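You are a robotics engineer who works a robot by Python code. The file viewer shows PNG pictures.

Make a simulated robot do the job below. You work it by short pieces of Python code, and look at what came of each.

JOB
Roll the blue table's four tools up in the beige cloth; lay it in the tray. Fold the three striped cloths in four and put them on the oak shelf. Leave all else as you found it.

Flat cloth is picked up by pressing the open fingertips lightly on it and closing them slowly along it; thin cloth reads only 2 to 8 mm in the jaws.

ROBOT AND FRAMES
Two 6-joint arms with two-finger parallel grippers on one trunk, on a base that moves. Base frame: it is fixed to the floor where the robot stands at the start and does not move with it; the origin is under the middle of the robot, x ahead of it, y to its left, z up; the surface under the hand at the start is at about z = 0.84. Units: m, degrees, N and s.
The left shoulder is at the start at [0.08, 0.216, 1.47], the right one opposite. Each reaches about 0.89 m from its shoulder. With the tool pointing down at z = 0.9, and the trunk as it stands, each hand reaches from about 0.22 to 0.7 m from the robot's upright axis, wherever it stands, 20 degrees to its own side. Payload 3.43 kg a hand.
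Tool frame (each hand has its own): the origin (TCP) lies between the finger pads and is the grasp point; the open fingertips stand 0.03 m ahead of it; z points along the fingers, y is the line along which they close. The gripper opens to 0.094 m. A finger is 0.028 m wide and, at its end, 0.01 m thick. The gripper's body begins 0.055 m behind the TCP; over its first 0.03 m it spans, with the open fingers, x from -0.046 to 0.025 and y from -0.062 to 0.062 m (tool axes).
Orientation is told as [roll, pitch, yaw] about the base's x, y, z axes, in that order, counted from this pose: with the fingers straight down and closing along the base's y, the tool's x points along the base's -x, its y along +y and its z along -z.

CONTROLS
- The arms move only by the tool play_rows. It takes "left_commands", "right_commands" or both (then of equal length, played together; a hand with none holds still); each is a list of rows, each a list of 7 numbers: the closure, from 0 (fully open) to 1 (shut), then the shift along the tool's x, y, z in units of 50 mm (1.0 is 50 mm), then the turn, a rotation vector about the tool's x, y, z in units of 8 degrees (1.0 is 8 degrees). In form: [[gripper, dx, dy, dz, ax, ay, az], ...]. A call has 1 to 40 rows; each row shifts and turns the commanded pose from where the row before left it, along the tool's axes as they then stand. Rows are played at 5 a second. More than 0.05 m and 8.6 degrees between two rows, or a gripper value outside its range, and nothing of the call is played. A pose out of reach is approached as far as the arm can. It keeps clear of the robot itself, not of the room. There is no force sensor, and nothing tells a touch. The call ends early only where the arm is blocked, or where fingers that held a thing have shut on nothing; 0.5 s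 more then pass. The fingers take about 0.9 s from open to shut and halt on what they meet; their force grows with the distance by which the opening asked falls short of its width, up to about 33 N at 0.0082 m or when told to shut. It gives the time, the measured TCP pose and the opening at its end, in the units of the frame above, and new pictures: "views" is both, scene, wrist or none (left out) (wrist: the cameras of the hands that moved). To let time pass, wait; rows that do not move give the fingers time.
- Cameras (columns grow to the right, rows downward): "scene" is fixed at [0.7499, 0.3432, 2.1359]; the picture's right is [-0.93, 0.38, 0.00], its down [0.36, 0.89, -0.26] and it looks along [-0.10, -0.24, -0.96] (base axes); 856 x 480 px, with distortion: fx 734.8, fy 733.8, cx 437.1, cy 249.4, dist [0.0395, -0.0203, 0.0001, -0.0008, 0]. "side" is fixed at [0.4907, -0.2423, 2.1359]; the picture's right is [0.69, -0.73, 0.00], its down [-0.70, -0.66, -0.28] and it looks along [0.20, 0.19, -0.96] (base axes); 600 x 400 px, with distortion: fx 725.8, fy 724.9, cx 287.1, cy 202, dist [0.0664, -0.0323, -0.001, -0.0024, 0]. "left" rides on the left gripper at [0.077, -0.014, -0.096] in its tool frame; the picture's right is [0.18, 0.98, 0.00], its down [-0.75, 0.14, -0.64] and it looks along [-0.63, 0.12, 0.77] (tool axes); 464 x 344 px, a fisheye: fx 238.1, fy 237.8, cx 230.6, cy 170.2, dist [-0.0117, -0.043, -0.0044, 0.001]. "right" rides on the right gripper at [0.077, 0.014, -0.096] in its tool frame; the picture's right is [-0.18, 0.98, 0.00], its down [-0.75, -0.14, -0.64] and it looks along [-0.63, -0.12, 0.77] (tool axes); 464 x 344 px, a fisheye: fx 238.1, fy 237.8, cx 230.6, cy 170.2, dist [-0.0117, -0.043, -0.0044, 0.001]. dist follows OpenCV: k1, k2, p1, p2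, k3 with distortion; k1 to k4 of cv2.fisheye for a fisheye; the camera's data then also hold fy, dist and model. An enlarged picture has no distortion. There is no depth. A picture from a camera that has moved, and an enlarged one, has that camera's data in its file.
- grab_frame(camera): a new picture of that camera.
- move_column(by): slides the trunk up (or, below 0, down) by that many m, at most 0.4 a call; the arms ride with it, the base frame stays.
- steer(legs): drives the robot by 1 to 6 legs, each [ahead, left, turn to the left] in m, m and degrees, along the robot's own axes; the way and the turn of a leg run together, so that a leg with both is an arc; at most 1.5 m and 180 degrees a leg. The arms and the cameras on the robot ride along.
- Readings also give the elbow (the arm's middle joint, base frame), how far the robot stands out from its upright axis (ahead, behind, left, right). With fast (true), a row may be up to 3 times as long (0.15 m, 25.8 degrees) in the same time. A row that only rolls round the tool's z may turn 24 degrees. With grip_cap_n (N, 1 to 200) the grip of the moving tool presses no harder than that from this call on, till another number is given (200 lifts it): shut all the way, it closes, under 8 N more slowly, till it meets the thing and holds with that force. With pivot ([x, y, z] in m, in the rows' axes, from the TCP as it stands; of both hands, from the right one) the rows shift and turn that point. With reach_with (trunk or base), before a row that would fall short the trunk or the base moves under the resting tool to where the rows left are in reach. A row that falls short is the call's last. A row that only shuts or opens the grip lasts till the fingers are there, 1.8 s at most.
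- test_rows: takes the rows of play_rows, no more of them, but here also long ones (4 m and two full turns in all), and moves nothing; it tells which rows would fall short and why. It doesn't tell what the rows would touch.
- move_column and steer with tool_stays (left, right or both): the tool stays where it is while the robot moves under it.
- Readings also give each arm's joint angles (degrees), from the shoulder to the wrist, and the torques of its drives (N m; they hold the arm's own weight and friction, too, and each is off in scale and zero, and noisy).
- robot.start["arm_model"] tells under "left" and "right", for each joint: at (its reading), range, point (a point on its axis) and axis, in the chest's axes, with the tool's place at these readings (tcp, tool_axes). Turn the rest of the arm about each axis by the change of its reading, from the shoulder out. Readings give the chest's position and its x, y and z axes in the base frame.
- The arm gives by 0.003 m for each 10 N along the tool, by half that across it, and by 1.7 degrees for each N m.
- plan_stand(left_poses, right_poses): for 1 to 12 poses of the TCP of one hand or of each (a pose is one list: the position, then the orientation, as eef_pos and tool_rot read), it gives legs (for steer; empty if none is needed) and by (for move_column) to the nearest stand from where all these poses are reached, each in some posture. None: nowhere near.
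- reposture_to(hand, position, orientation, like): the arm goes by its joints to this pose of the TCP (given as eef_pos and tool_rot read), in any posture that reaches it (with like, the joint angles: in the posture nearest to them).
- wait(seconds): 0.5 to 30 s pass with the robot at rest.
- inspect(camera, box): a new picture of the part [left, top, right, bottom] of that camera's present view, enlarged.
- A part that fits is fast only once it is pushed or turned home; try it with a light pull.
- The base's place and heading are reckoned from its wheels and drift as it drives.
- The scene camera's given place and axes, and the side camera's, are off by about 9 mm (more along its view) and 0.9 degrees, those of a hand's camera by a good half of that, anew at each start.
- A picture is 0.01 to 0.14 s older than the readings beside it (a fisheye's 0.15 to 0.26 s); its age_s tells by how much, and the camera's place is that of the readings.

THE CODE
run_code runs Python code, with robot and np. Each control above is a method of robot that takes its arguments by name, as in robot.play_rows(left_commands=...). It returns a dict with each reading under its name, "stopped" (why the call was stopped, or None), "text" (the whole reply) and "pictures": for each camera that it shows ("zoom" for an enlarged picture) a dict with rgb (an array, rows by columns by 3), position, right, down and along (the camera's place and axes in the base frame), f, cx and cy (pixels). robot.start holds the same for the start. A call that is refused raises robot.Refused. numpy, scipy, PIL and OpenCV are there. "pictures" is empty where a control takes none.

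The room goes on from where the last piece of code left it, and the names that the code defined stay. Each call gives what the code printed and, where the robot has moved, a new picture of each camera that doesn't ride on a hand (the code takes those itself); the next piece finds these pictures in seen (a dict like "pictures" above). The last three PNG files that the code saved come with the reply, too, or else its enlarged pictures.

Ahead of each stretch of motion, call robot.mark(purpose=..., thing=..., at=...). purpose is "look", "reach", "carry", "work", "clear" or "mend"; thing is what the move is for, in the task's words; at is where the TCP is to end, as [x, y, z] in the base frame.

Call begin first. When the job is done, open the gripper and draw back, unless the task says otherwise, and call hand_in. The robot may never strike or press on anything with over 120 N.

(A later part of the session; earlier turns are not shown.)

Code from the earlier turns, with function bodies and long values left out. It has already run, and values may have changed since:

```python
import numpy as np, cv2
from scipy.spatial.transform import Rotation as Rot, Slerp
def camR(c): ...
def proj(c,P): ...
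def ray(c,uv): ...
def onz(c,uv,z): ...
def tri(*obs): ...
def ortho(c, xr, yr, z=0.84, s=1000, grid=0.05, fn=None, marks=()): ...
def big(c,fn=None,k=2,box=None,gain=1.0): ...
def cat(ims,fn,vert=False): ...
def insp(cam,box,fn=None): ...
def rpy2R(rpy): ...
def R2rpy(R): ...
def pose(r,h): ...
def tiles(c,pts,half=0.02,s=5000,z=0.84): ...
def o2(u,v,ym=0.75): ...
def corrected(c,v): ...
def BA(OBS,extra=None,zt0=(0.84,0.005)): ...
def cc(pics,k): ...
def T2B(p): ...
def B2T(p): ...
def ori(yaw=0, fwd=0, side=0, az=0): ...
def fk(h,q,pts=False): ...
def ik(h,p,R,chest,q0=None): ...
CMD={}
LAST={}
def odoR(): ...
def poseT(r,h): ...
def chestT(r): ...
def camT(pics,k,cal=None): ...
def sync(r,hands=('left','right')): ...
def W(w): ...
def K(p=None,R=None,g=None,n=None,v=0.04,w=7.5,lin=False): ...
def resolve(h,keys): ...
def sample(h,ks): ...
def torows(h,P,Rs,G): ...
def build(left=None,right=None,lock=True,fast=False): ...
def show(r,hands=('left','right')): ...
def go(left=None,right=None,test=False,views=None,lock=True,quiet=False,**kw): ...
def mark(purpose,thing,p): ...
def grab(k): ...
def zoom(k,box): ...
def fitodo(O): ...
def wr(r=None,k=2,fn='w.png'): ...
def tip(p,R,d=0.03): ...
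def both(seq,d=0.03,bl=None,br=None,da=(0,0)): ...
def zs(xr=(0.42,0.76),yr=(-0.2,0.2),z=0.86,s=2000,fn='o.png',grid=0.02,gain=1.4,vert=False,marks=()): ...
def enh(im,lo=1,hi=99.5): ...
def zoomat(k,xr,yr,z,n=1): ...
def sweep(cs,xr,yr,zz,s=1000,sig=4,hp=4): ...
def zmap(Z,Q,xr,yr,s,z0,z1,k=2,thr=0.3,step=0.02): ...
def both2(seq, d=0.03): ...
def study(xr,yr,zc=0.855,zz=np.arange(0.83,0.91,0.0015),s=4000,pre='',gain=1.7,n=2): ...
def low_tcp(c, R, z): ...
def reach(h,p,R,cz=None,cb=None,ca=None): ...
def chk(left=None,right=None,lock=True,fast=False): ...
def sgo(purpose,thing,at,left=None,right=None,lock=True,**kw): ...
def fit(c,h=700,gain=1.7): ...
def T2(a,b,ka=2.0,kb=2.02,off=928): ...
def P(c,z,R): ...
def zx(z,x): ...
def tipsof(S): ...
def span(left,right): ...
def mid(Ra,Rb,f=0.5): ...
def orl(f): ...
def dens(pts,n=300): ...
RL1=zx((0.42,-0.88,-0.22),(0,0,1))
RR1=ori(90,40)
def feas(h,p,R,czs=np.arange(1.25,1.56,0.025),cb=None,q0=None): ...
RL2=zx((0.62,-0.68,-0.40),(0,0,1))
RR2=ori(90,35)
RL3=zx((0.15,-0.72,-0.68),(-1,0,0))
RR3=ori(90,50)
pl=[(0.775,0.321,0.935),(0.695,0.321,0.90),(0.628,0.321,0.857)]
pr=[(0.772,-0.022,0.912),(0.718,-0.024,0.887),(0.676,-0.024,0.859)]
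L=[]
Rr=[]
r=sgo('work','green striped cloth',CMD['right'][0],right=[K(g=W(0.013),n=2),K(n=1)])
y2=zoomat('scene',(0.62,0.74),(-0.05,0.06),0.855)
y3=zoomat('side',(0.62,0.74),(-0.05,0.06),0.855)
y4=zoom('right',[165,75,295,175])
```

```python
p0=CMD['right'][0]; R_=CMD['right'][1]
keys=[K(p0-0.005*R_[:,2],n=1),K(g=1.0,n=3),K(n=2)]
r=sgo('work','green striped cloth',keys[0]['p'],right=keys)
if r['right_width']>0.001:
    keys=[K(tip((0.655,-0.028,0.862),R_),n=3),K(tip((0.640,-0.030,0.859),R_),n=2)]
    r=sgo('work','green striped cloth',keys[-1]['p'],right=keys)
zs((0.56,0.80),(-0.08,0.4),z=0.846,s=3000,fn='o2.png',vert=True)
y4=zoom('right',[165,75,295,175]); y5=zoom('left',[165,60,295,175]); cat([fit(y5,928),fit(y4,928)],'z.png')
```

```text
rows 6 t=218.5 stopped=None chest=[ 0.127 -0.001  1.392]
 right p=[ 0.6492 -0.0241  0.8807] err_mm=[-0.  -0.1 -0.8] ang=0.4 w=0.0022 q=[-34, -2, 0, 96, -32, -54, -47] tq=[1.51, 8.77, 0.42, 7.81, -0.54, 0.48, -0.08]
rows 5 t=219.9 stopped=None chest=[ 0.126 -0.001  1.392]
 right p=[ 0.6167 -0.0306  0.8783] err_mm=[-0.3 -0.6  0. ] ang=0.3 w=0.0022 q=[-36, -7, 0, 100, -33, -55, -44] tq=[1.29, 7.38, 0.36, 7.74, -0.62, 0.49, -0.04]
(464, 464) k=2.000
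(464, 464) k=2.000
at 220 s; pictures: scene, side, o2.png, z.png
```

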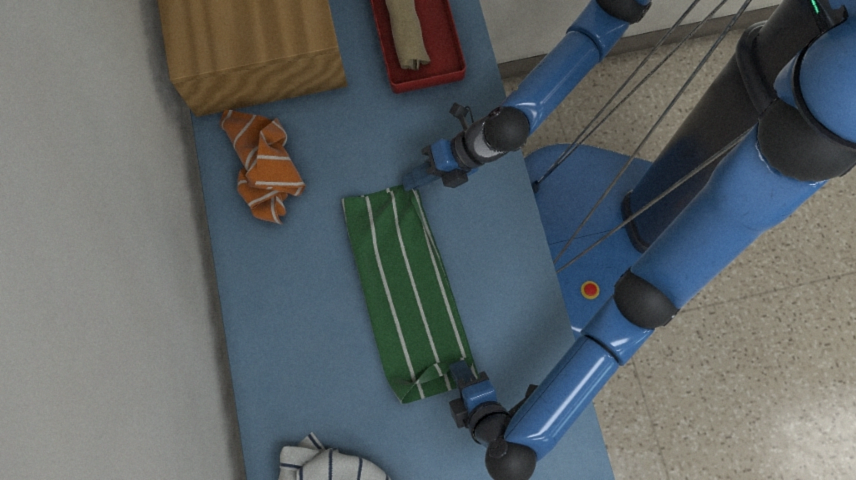

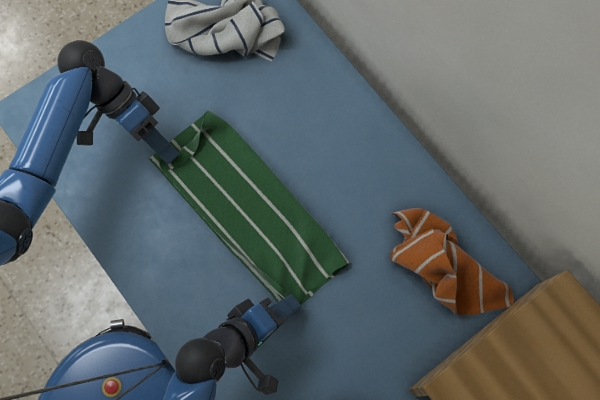

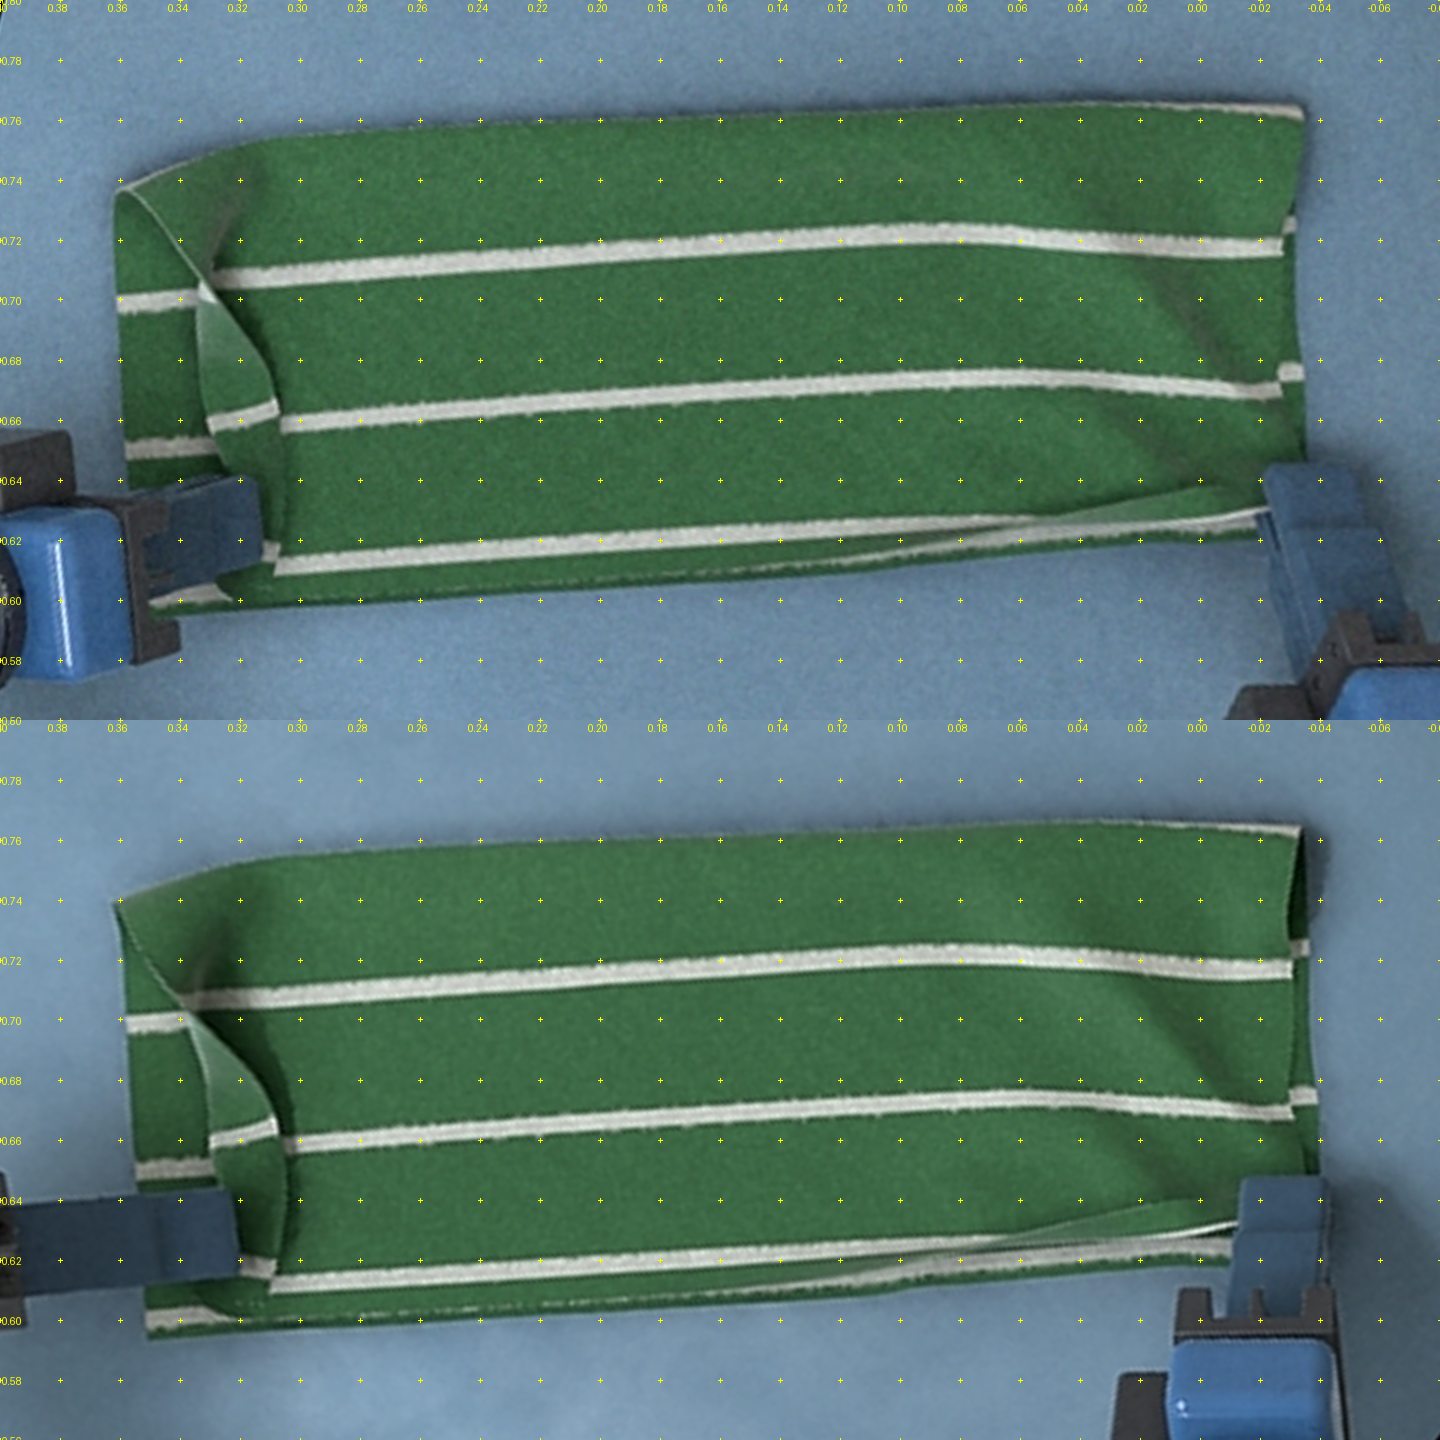

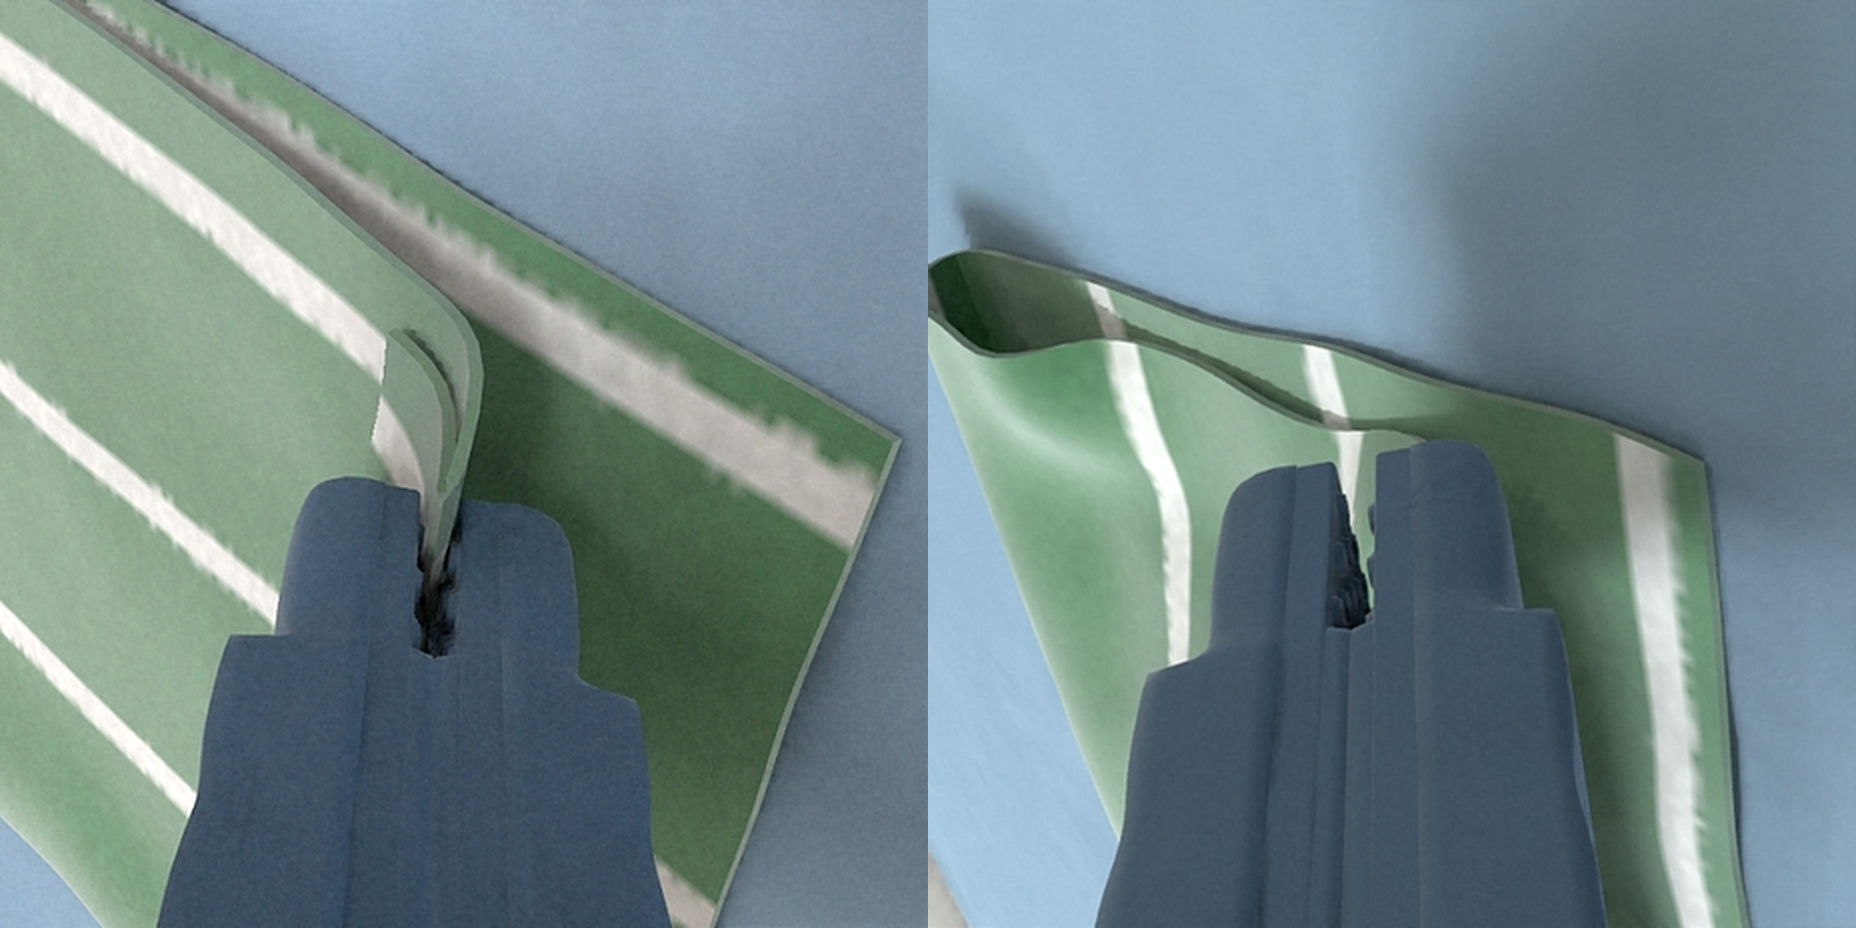

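```python
def rel(h,d,w=0.035):
    p,R=CMD[h]; s=-np.sign(R[2,1]) if abs(R[2,1])>0.2 else 0
    p1=p-s*(w/2-0.002)*R[:,1]
    return [K(p1,g=W(w),n=3),K(p1+np.array(d),n=3)]
L=rel('left',(0,0.04,0.003)); Rr=rel('right',(-0.035,0,0.003))
r=sgo('clear','green striped cloth',Rr[-1]['p'],left=L,right=Rr)
zs((0.56,0.80),(-0.08,0.4),z=0.846,s=3000,fn='o2.png',vert=True); wr()
```

```text
rows 6 t=221.6 stopped=None chest=[ 0.127 -0.001  1.392]
 left p=[0.6231 0.3726 0.8913] err_mm=[-0.4  0.7 -0.3] ang=0.3 w=0.0352 q=[38, 23, 0, 66, 44, -108, -27] tq=[-0.29, 18.04, 0.31, 6.52, 0.91, -0.25, 0.13]
 right p=[ 0.5923 -0.0304  0.8926] err_mm=[ 0.4 -0.4 -0.6] ang=0.3 w=0.0352 q=[-39, -10, 0, 106, -34, -58, -43] tq=[1.89, 6.83, 0.34, 7.56, -0.5, 0.42, -0.08]
at 222 s; pictures: scene, side, o2.png, w.png
```

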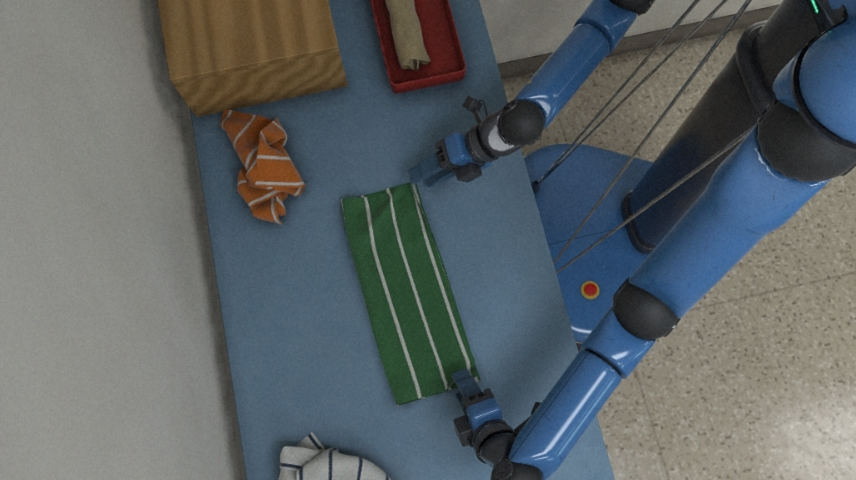

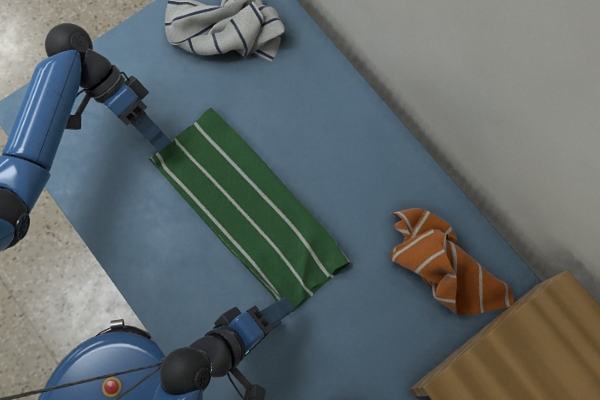

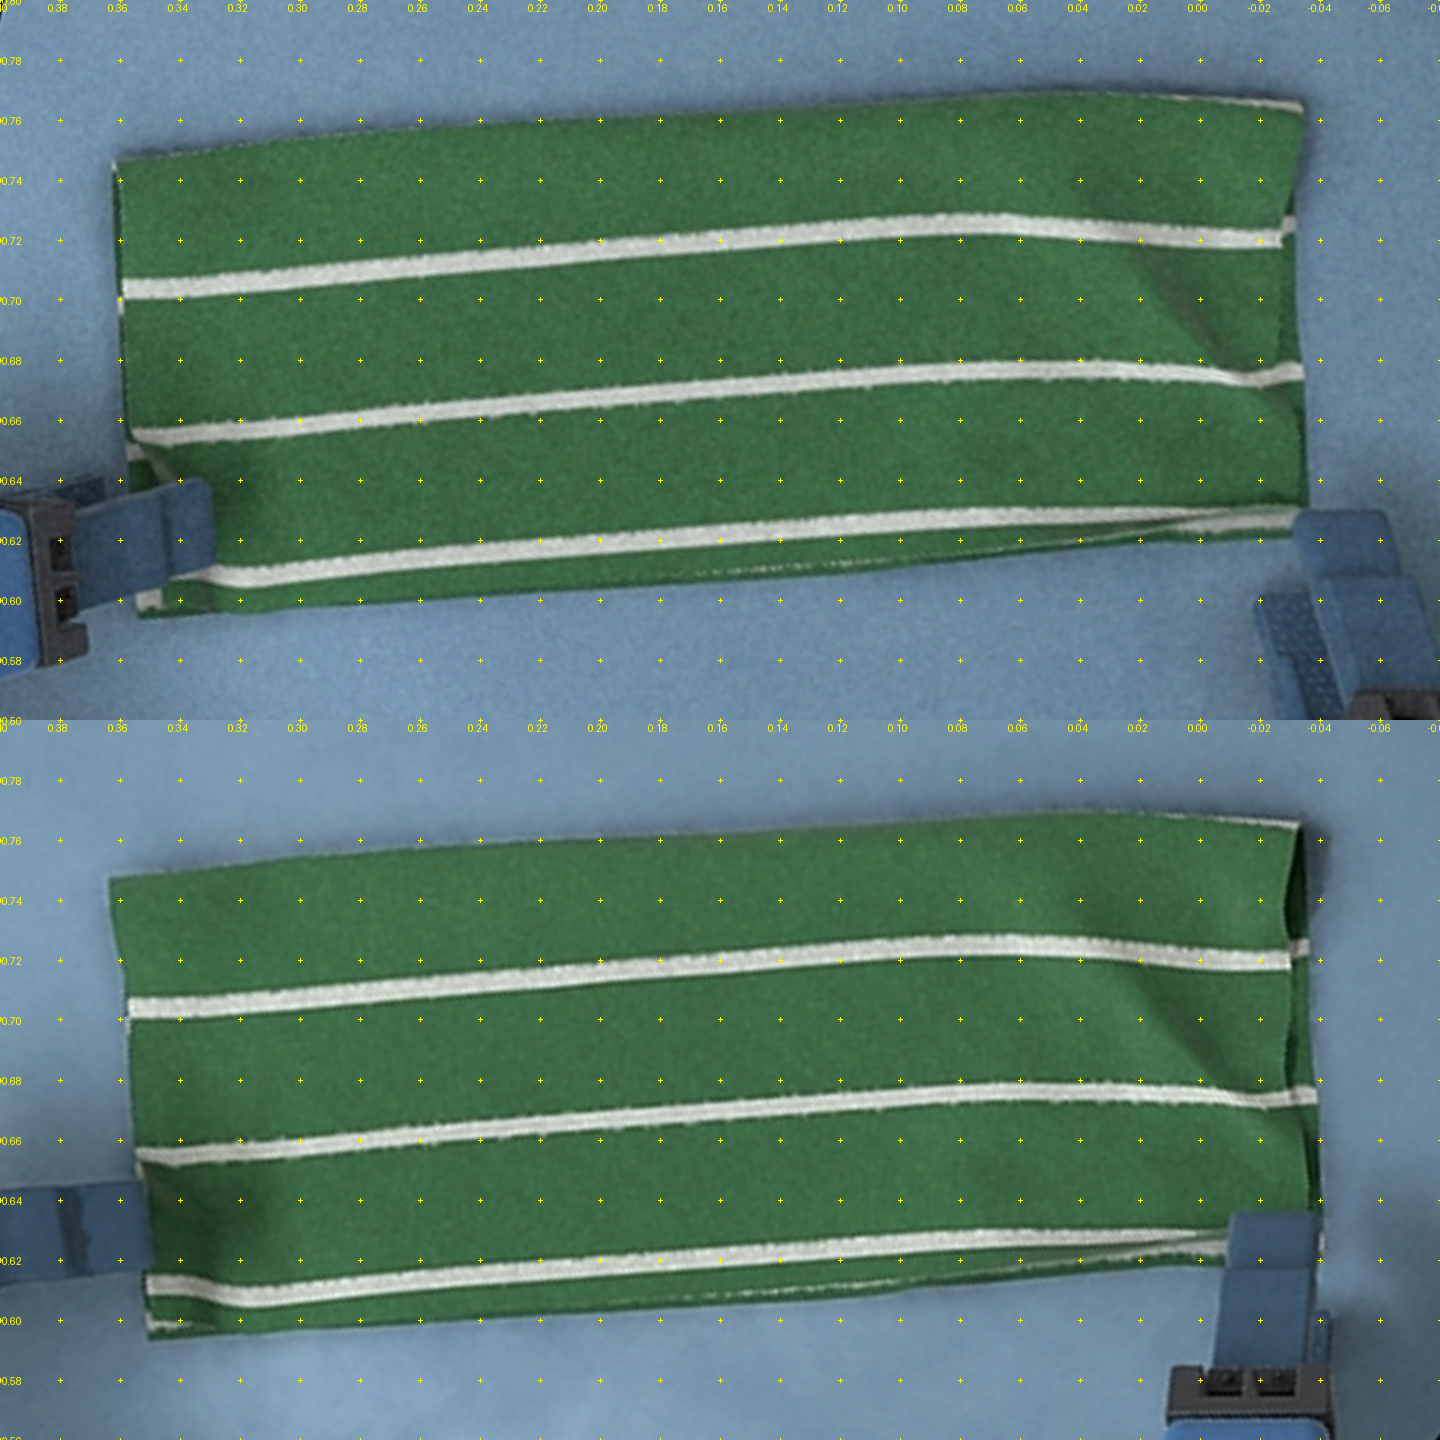

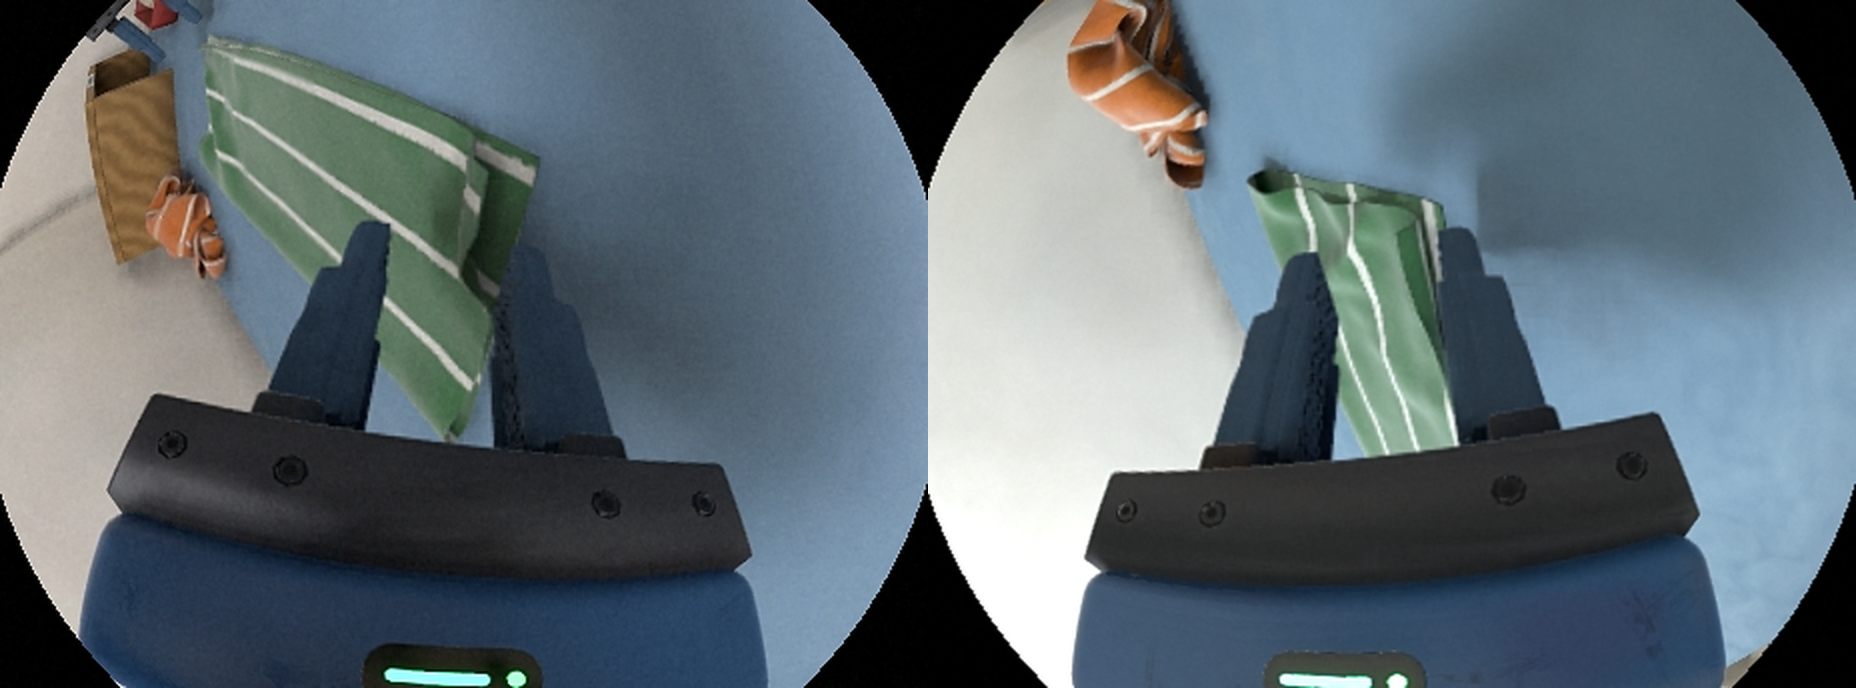

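```python
cG=np.array([0.684,0.1615]); RG=ori(3.7,10,az=3.7)
RLw=ori(-20,20)
L=[K(CMD['left'][0]+[0,0.02,0.03],n=2),K((0.60,0.42,1.0),RLw,n=9)]
Rm=mid(CMD['right'][1],RG,0.15)
Rr=[K(CMD['right'][0]+[0.005,0.015,0.035],Rm,n=2),K(low_tcp(cG,RG,0.862),RG,W(0.04),n=11)]
r=sgo('reach','green striped cloth',Rr[-1]['p'],left=L,right=Rr,lock=False)
wr()
```

```text
rows 13 t=224.7 stopped=None chest=[ 0.126 -0.001  1.392]
 left p=[0.5989 0.4206 1.    ] err_mm=[-1.1  0.6  0. ] ang=0.4 w=0.0352 q=[32, 10, 0, 115, 11, -107, -48] tq=[0.2, 14.24, -0.23, 6.41, 0.29, 0.16, 0.05]
 right p=[0.6923 0.161  0.8929] err_mm=[-0.3 -1.  -1.1] ang=0.1 w=0.0382 q=[-40, 42, 0, 45, -6, -79, 37] tq=[1.74, 19.46, 0.26, 7.27, -0.08, -0.12, -0.09]
at 225 s; pictures: scene, side, w.png
```

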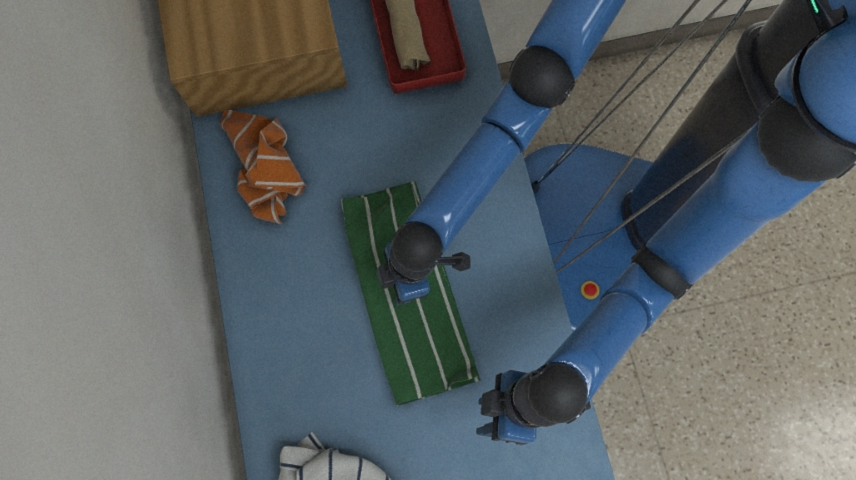

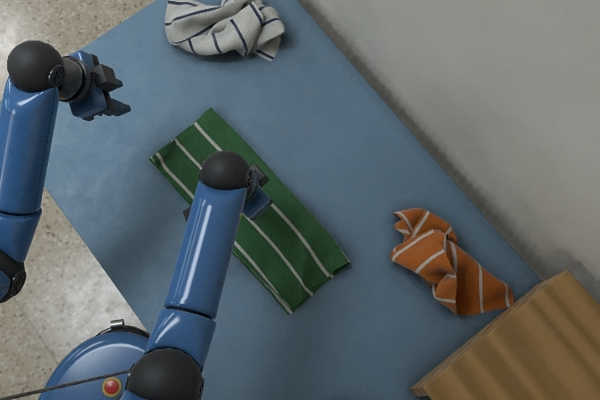

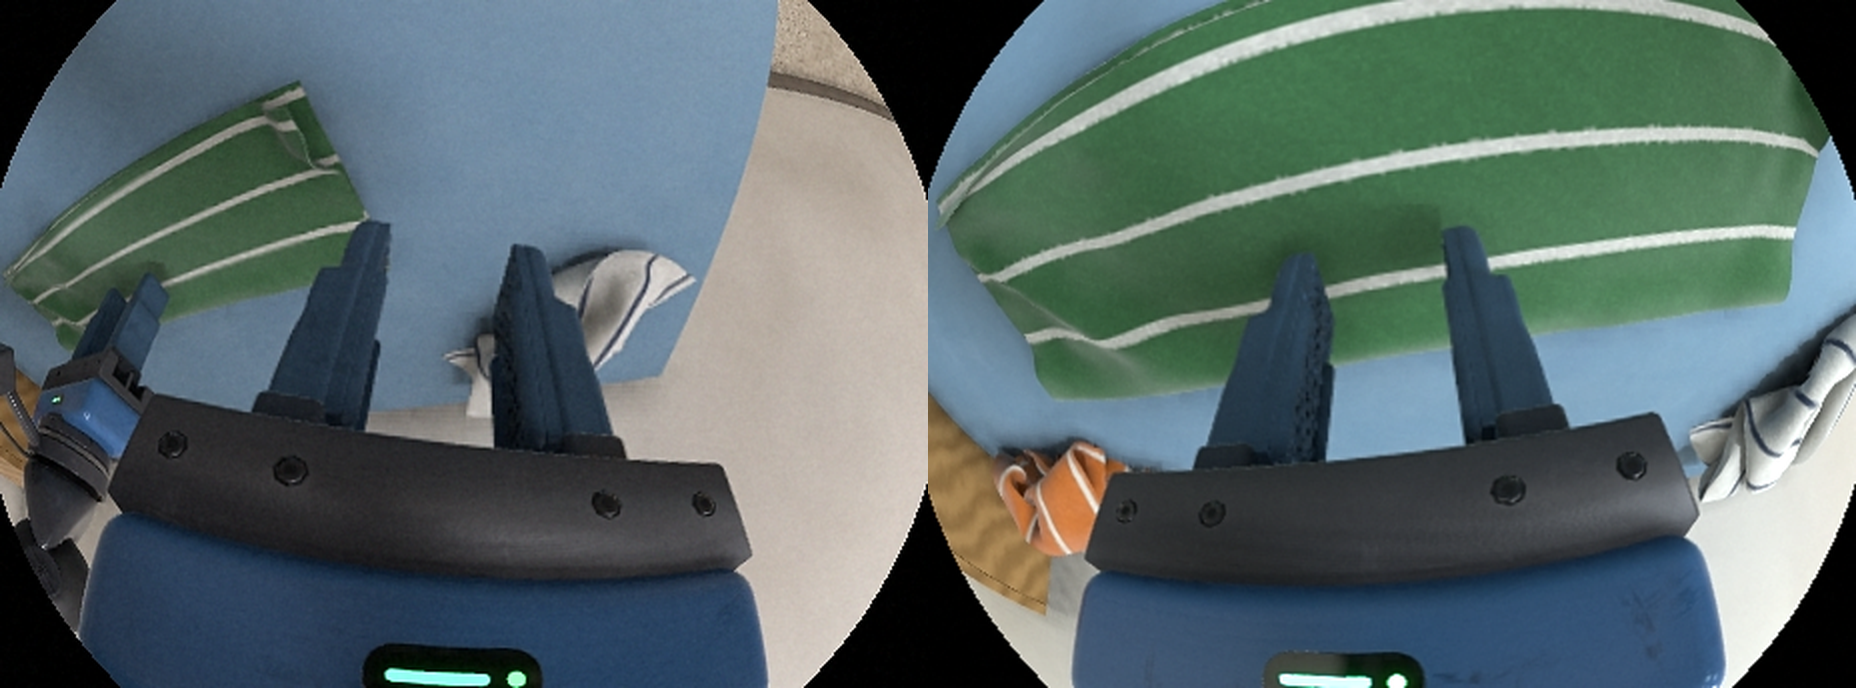

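```python
cG=np.array([0.673,0.1622])
keys=[K(low_tcp(cG,RG,0.850),RG,W(0.042),n=2),K(low_tcp(cG,RG,0.8412),RG,n=2)]
r=sgo('reach','green striped cloth',keys[-1]['p'],right=keys)
r=go(right=[K(g=1.0,n=7),K(n=1)])
y4=zoom('right',[145,60,315,190]); fit(y4,928).save('z.png')
```

```text
rows 4 t=225.8 stopped=None chest=[ 0.126 -0.001  1.392]
 right p=[0.681  0.1622 0.8738] err_mm=[-0.5 -0.6  0.6] ang=0.2 w=0.0422 q=[-41, 41, 0, 43, -6, -76, 38] tq=[1.3, 18.26, 0.31, 5.83, 0.04, -0.05, -0.02]
rows 8 t=229.4 stopped=None chest=[ 0.126 -0.001  1.392]
 right p=[0.6814 0.1622 0.8737] err_mm=[-0.1 -0.5  0.5] ang=0.1 w=0.0020 q=[-41, 41, 0, 43, -6, -76, 38] tq=[1.59, 17.59, 0.22, 6.06, -0.11, -0.19, -0.04]
(464, 464) k=2.000
at 229 s; pictures: scene, side, z.png
```

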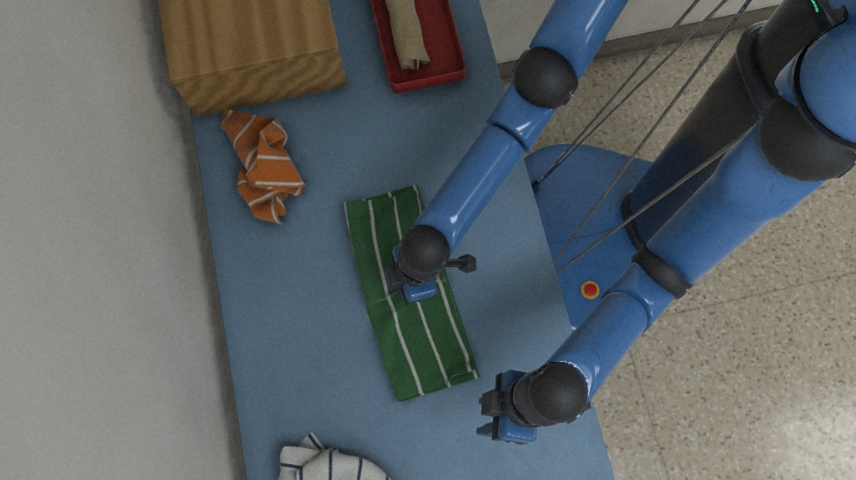

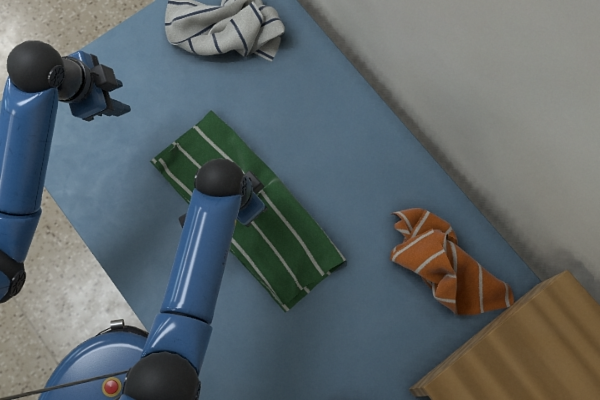

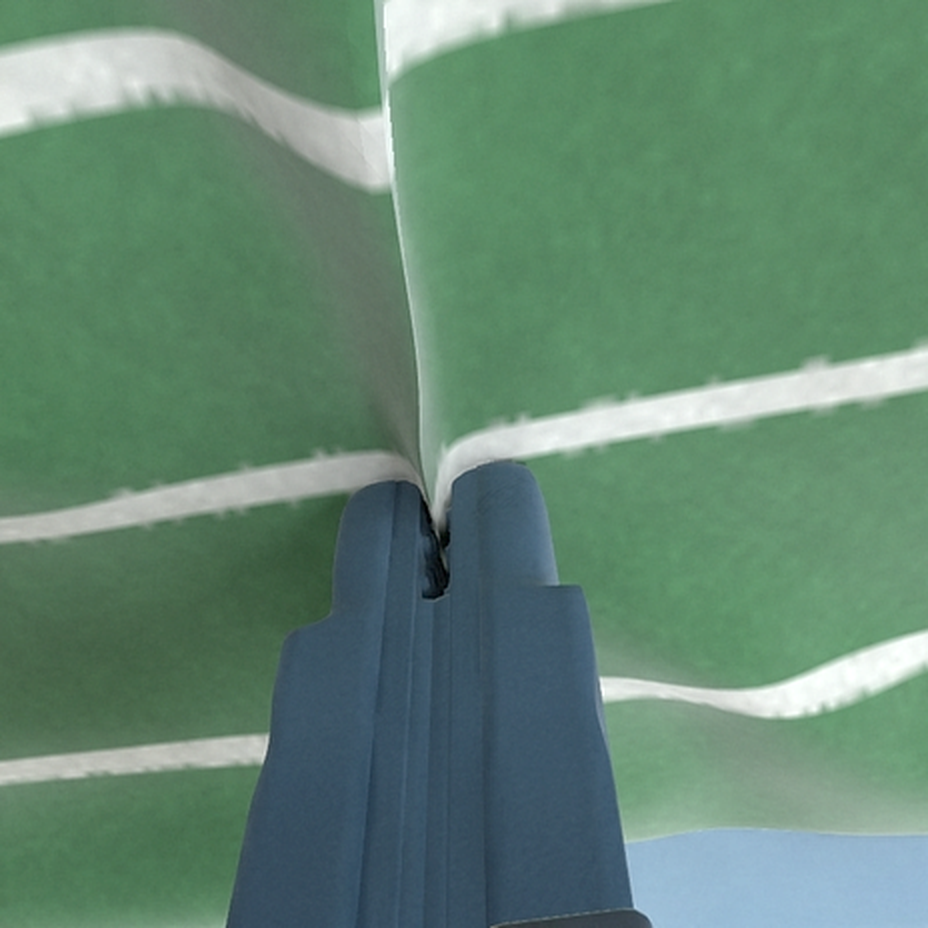

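```python
zs((0.56,0.80),(-0.08,0.4),z=0.843,s=3000,fn='o2.png',vert=True)
y5=zoom('left',[0,30,200,190]); y4=zoom('right',[150,0,310,110]); cat([fit(y5,928),fit(y4,928)],'z.png')
```

```text
(464, 464) k=2.000
(464, 464) k=2.000
at 229 s; pictures: o2.png, z.png
```

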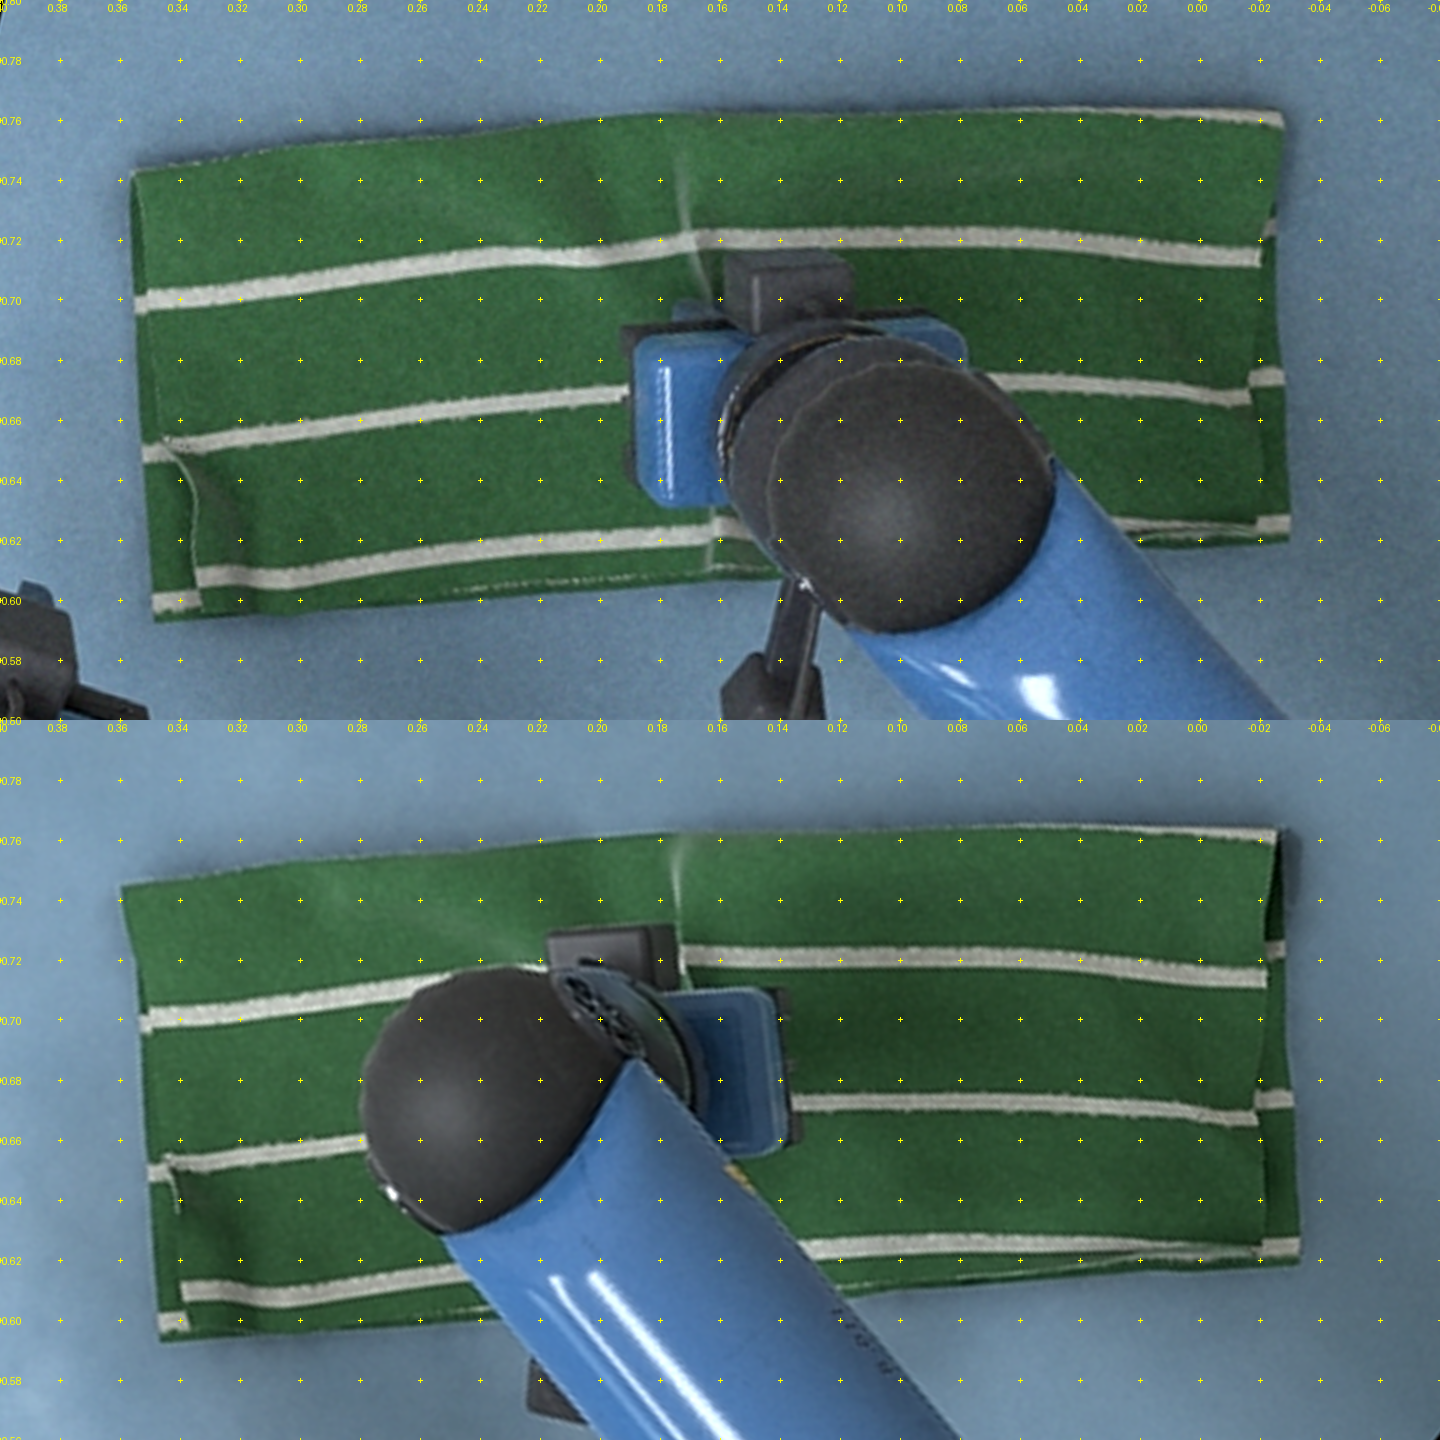

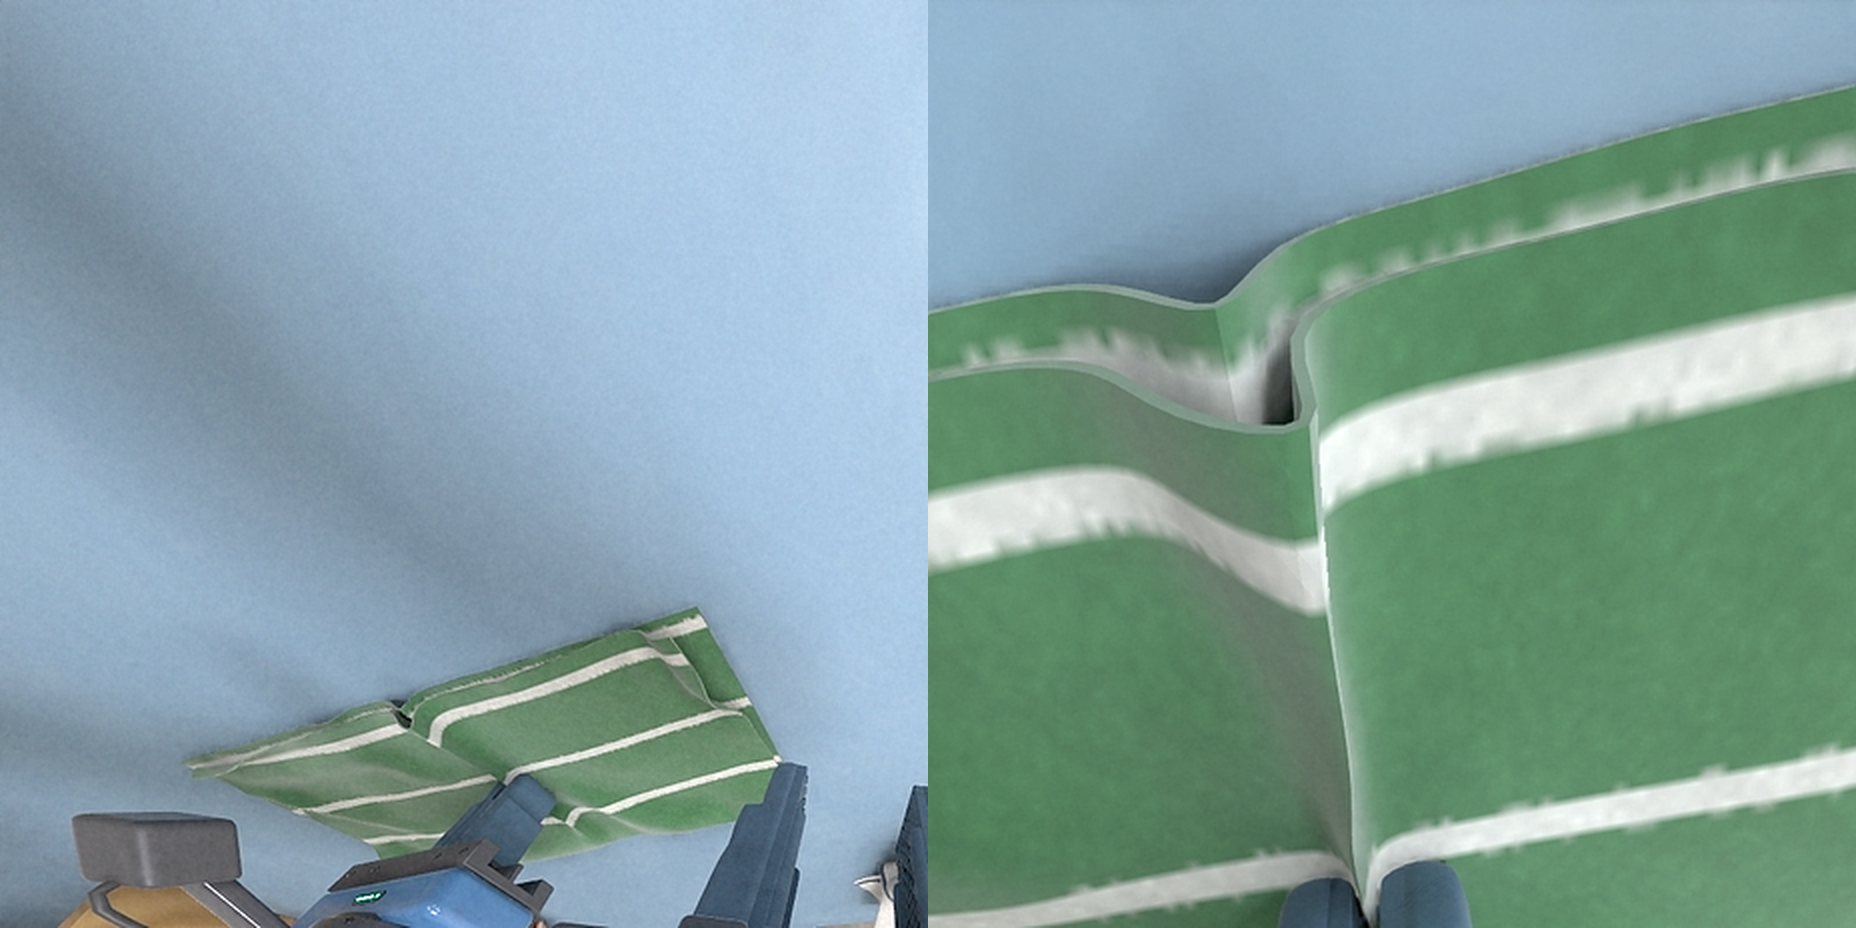

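```python
keys=[K(CMD['right'][0]+[0,0,0.035],n=3)]
r=sgo('work','green striped cloth',keys[-1]['p'],right=keys)
y5=zoom('left',[0,70,180,190]); y4=zoom('right',[130,0,330,150]); cat([fit(y5,928),fit(y4,928)],'z.png')
```

```text
rows 3 t=230.4 stopped=None chest=[ 0.127 -0.001  1.392]
 right p=[0.6812 0.1621 0.907 ] err_mm=[-0.4 -0.7 -1.2] ang=0.2 w=0.0020 q=[-41, 40, 0, 52, -6, -84, 37] tq=[1.78, 19.79, 0.26, 6.93, -0.09, -0.03, -0.06]
(464, 464) k=2.000
(464, 464) k=2.000
at 230 s; pictures: scene, side, z.png
```

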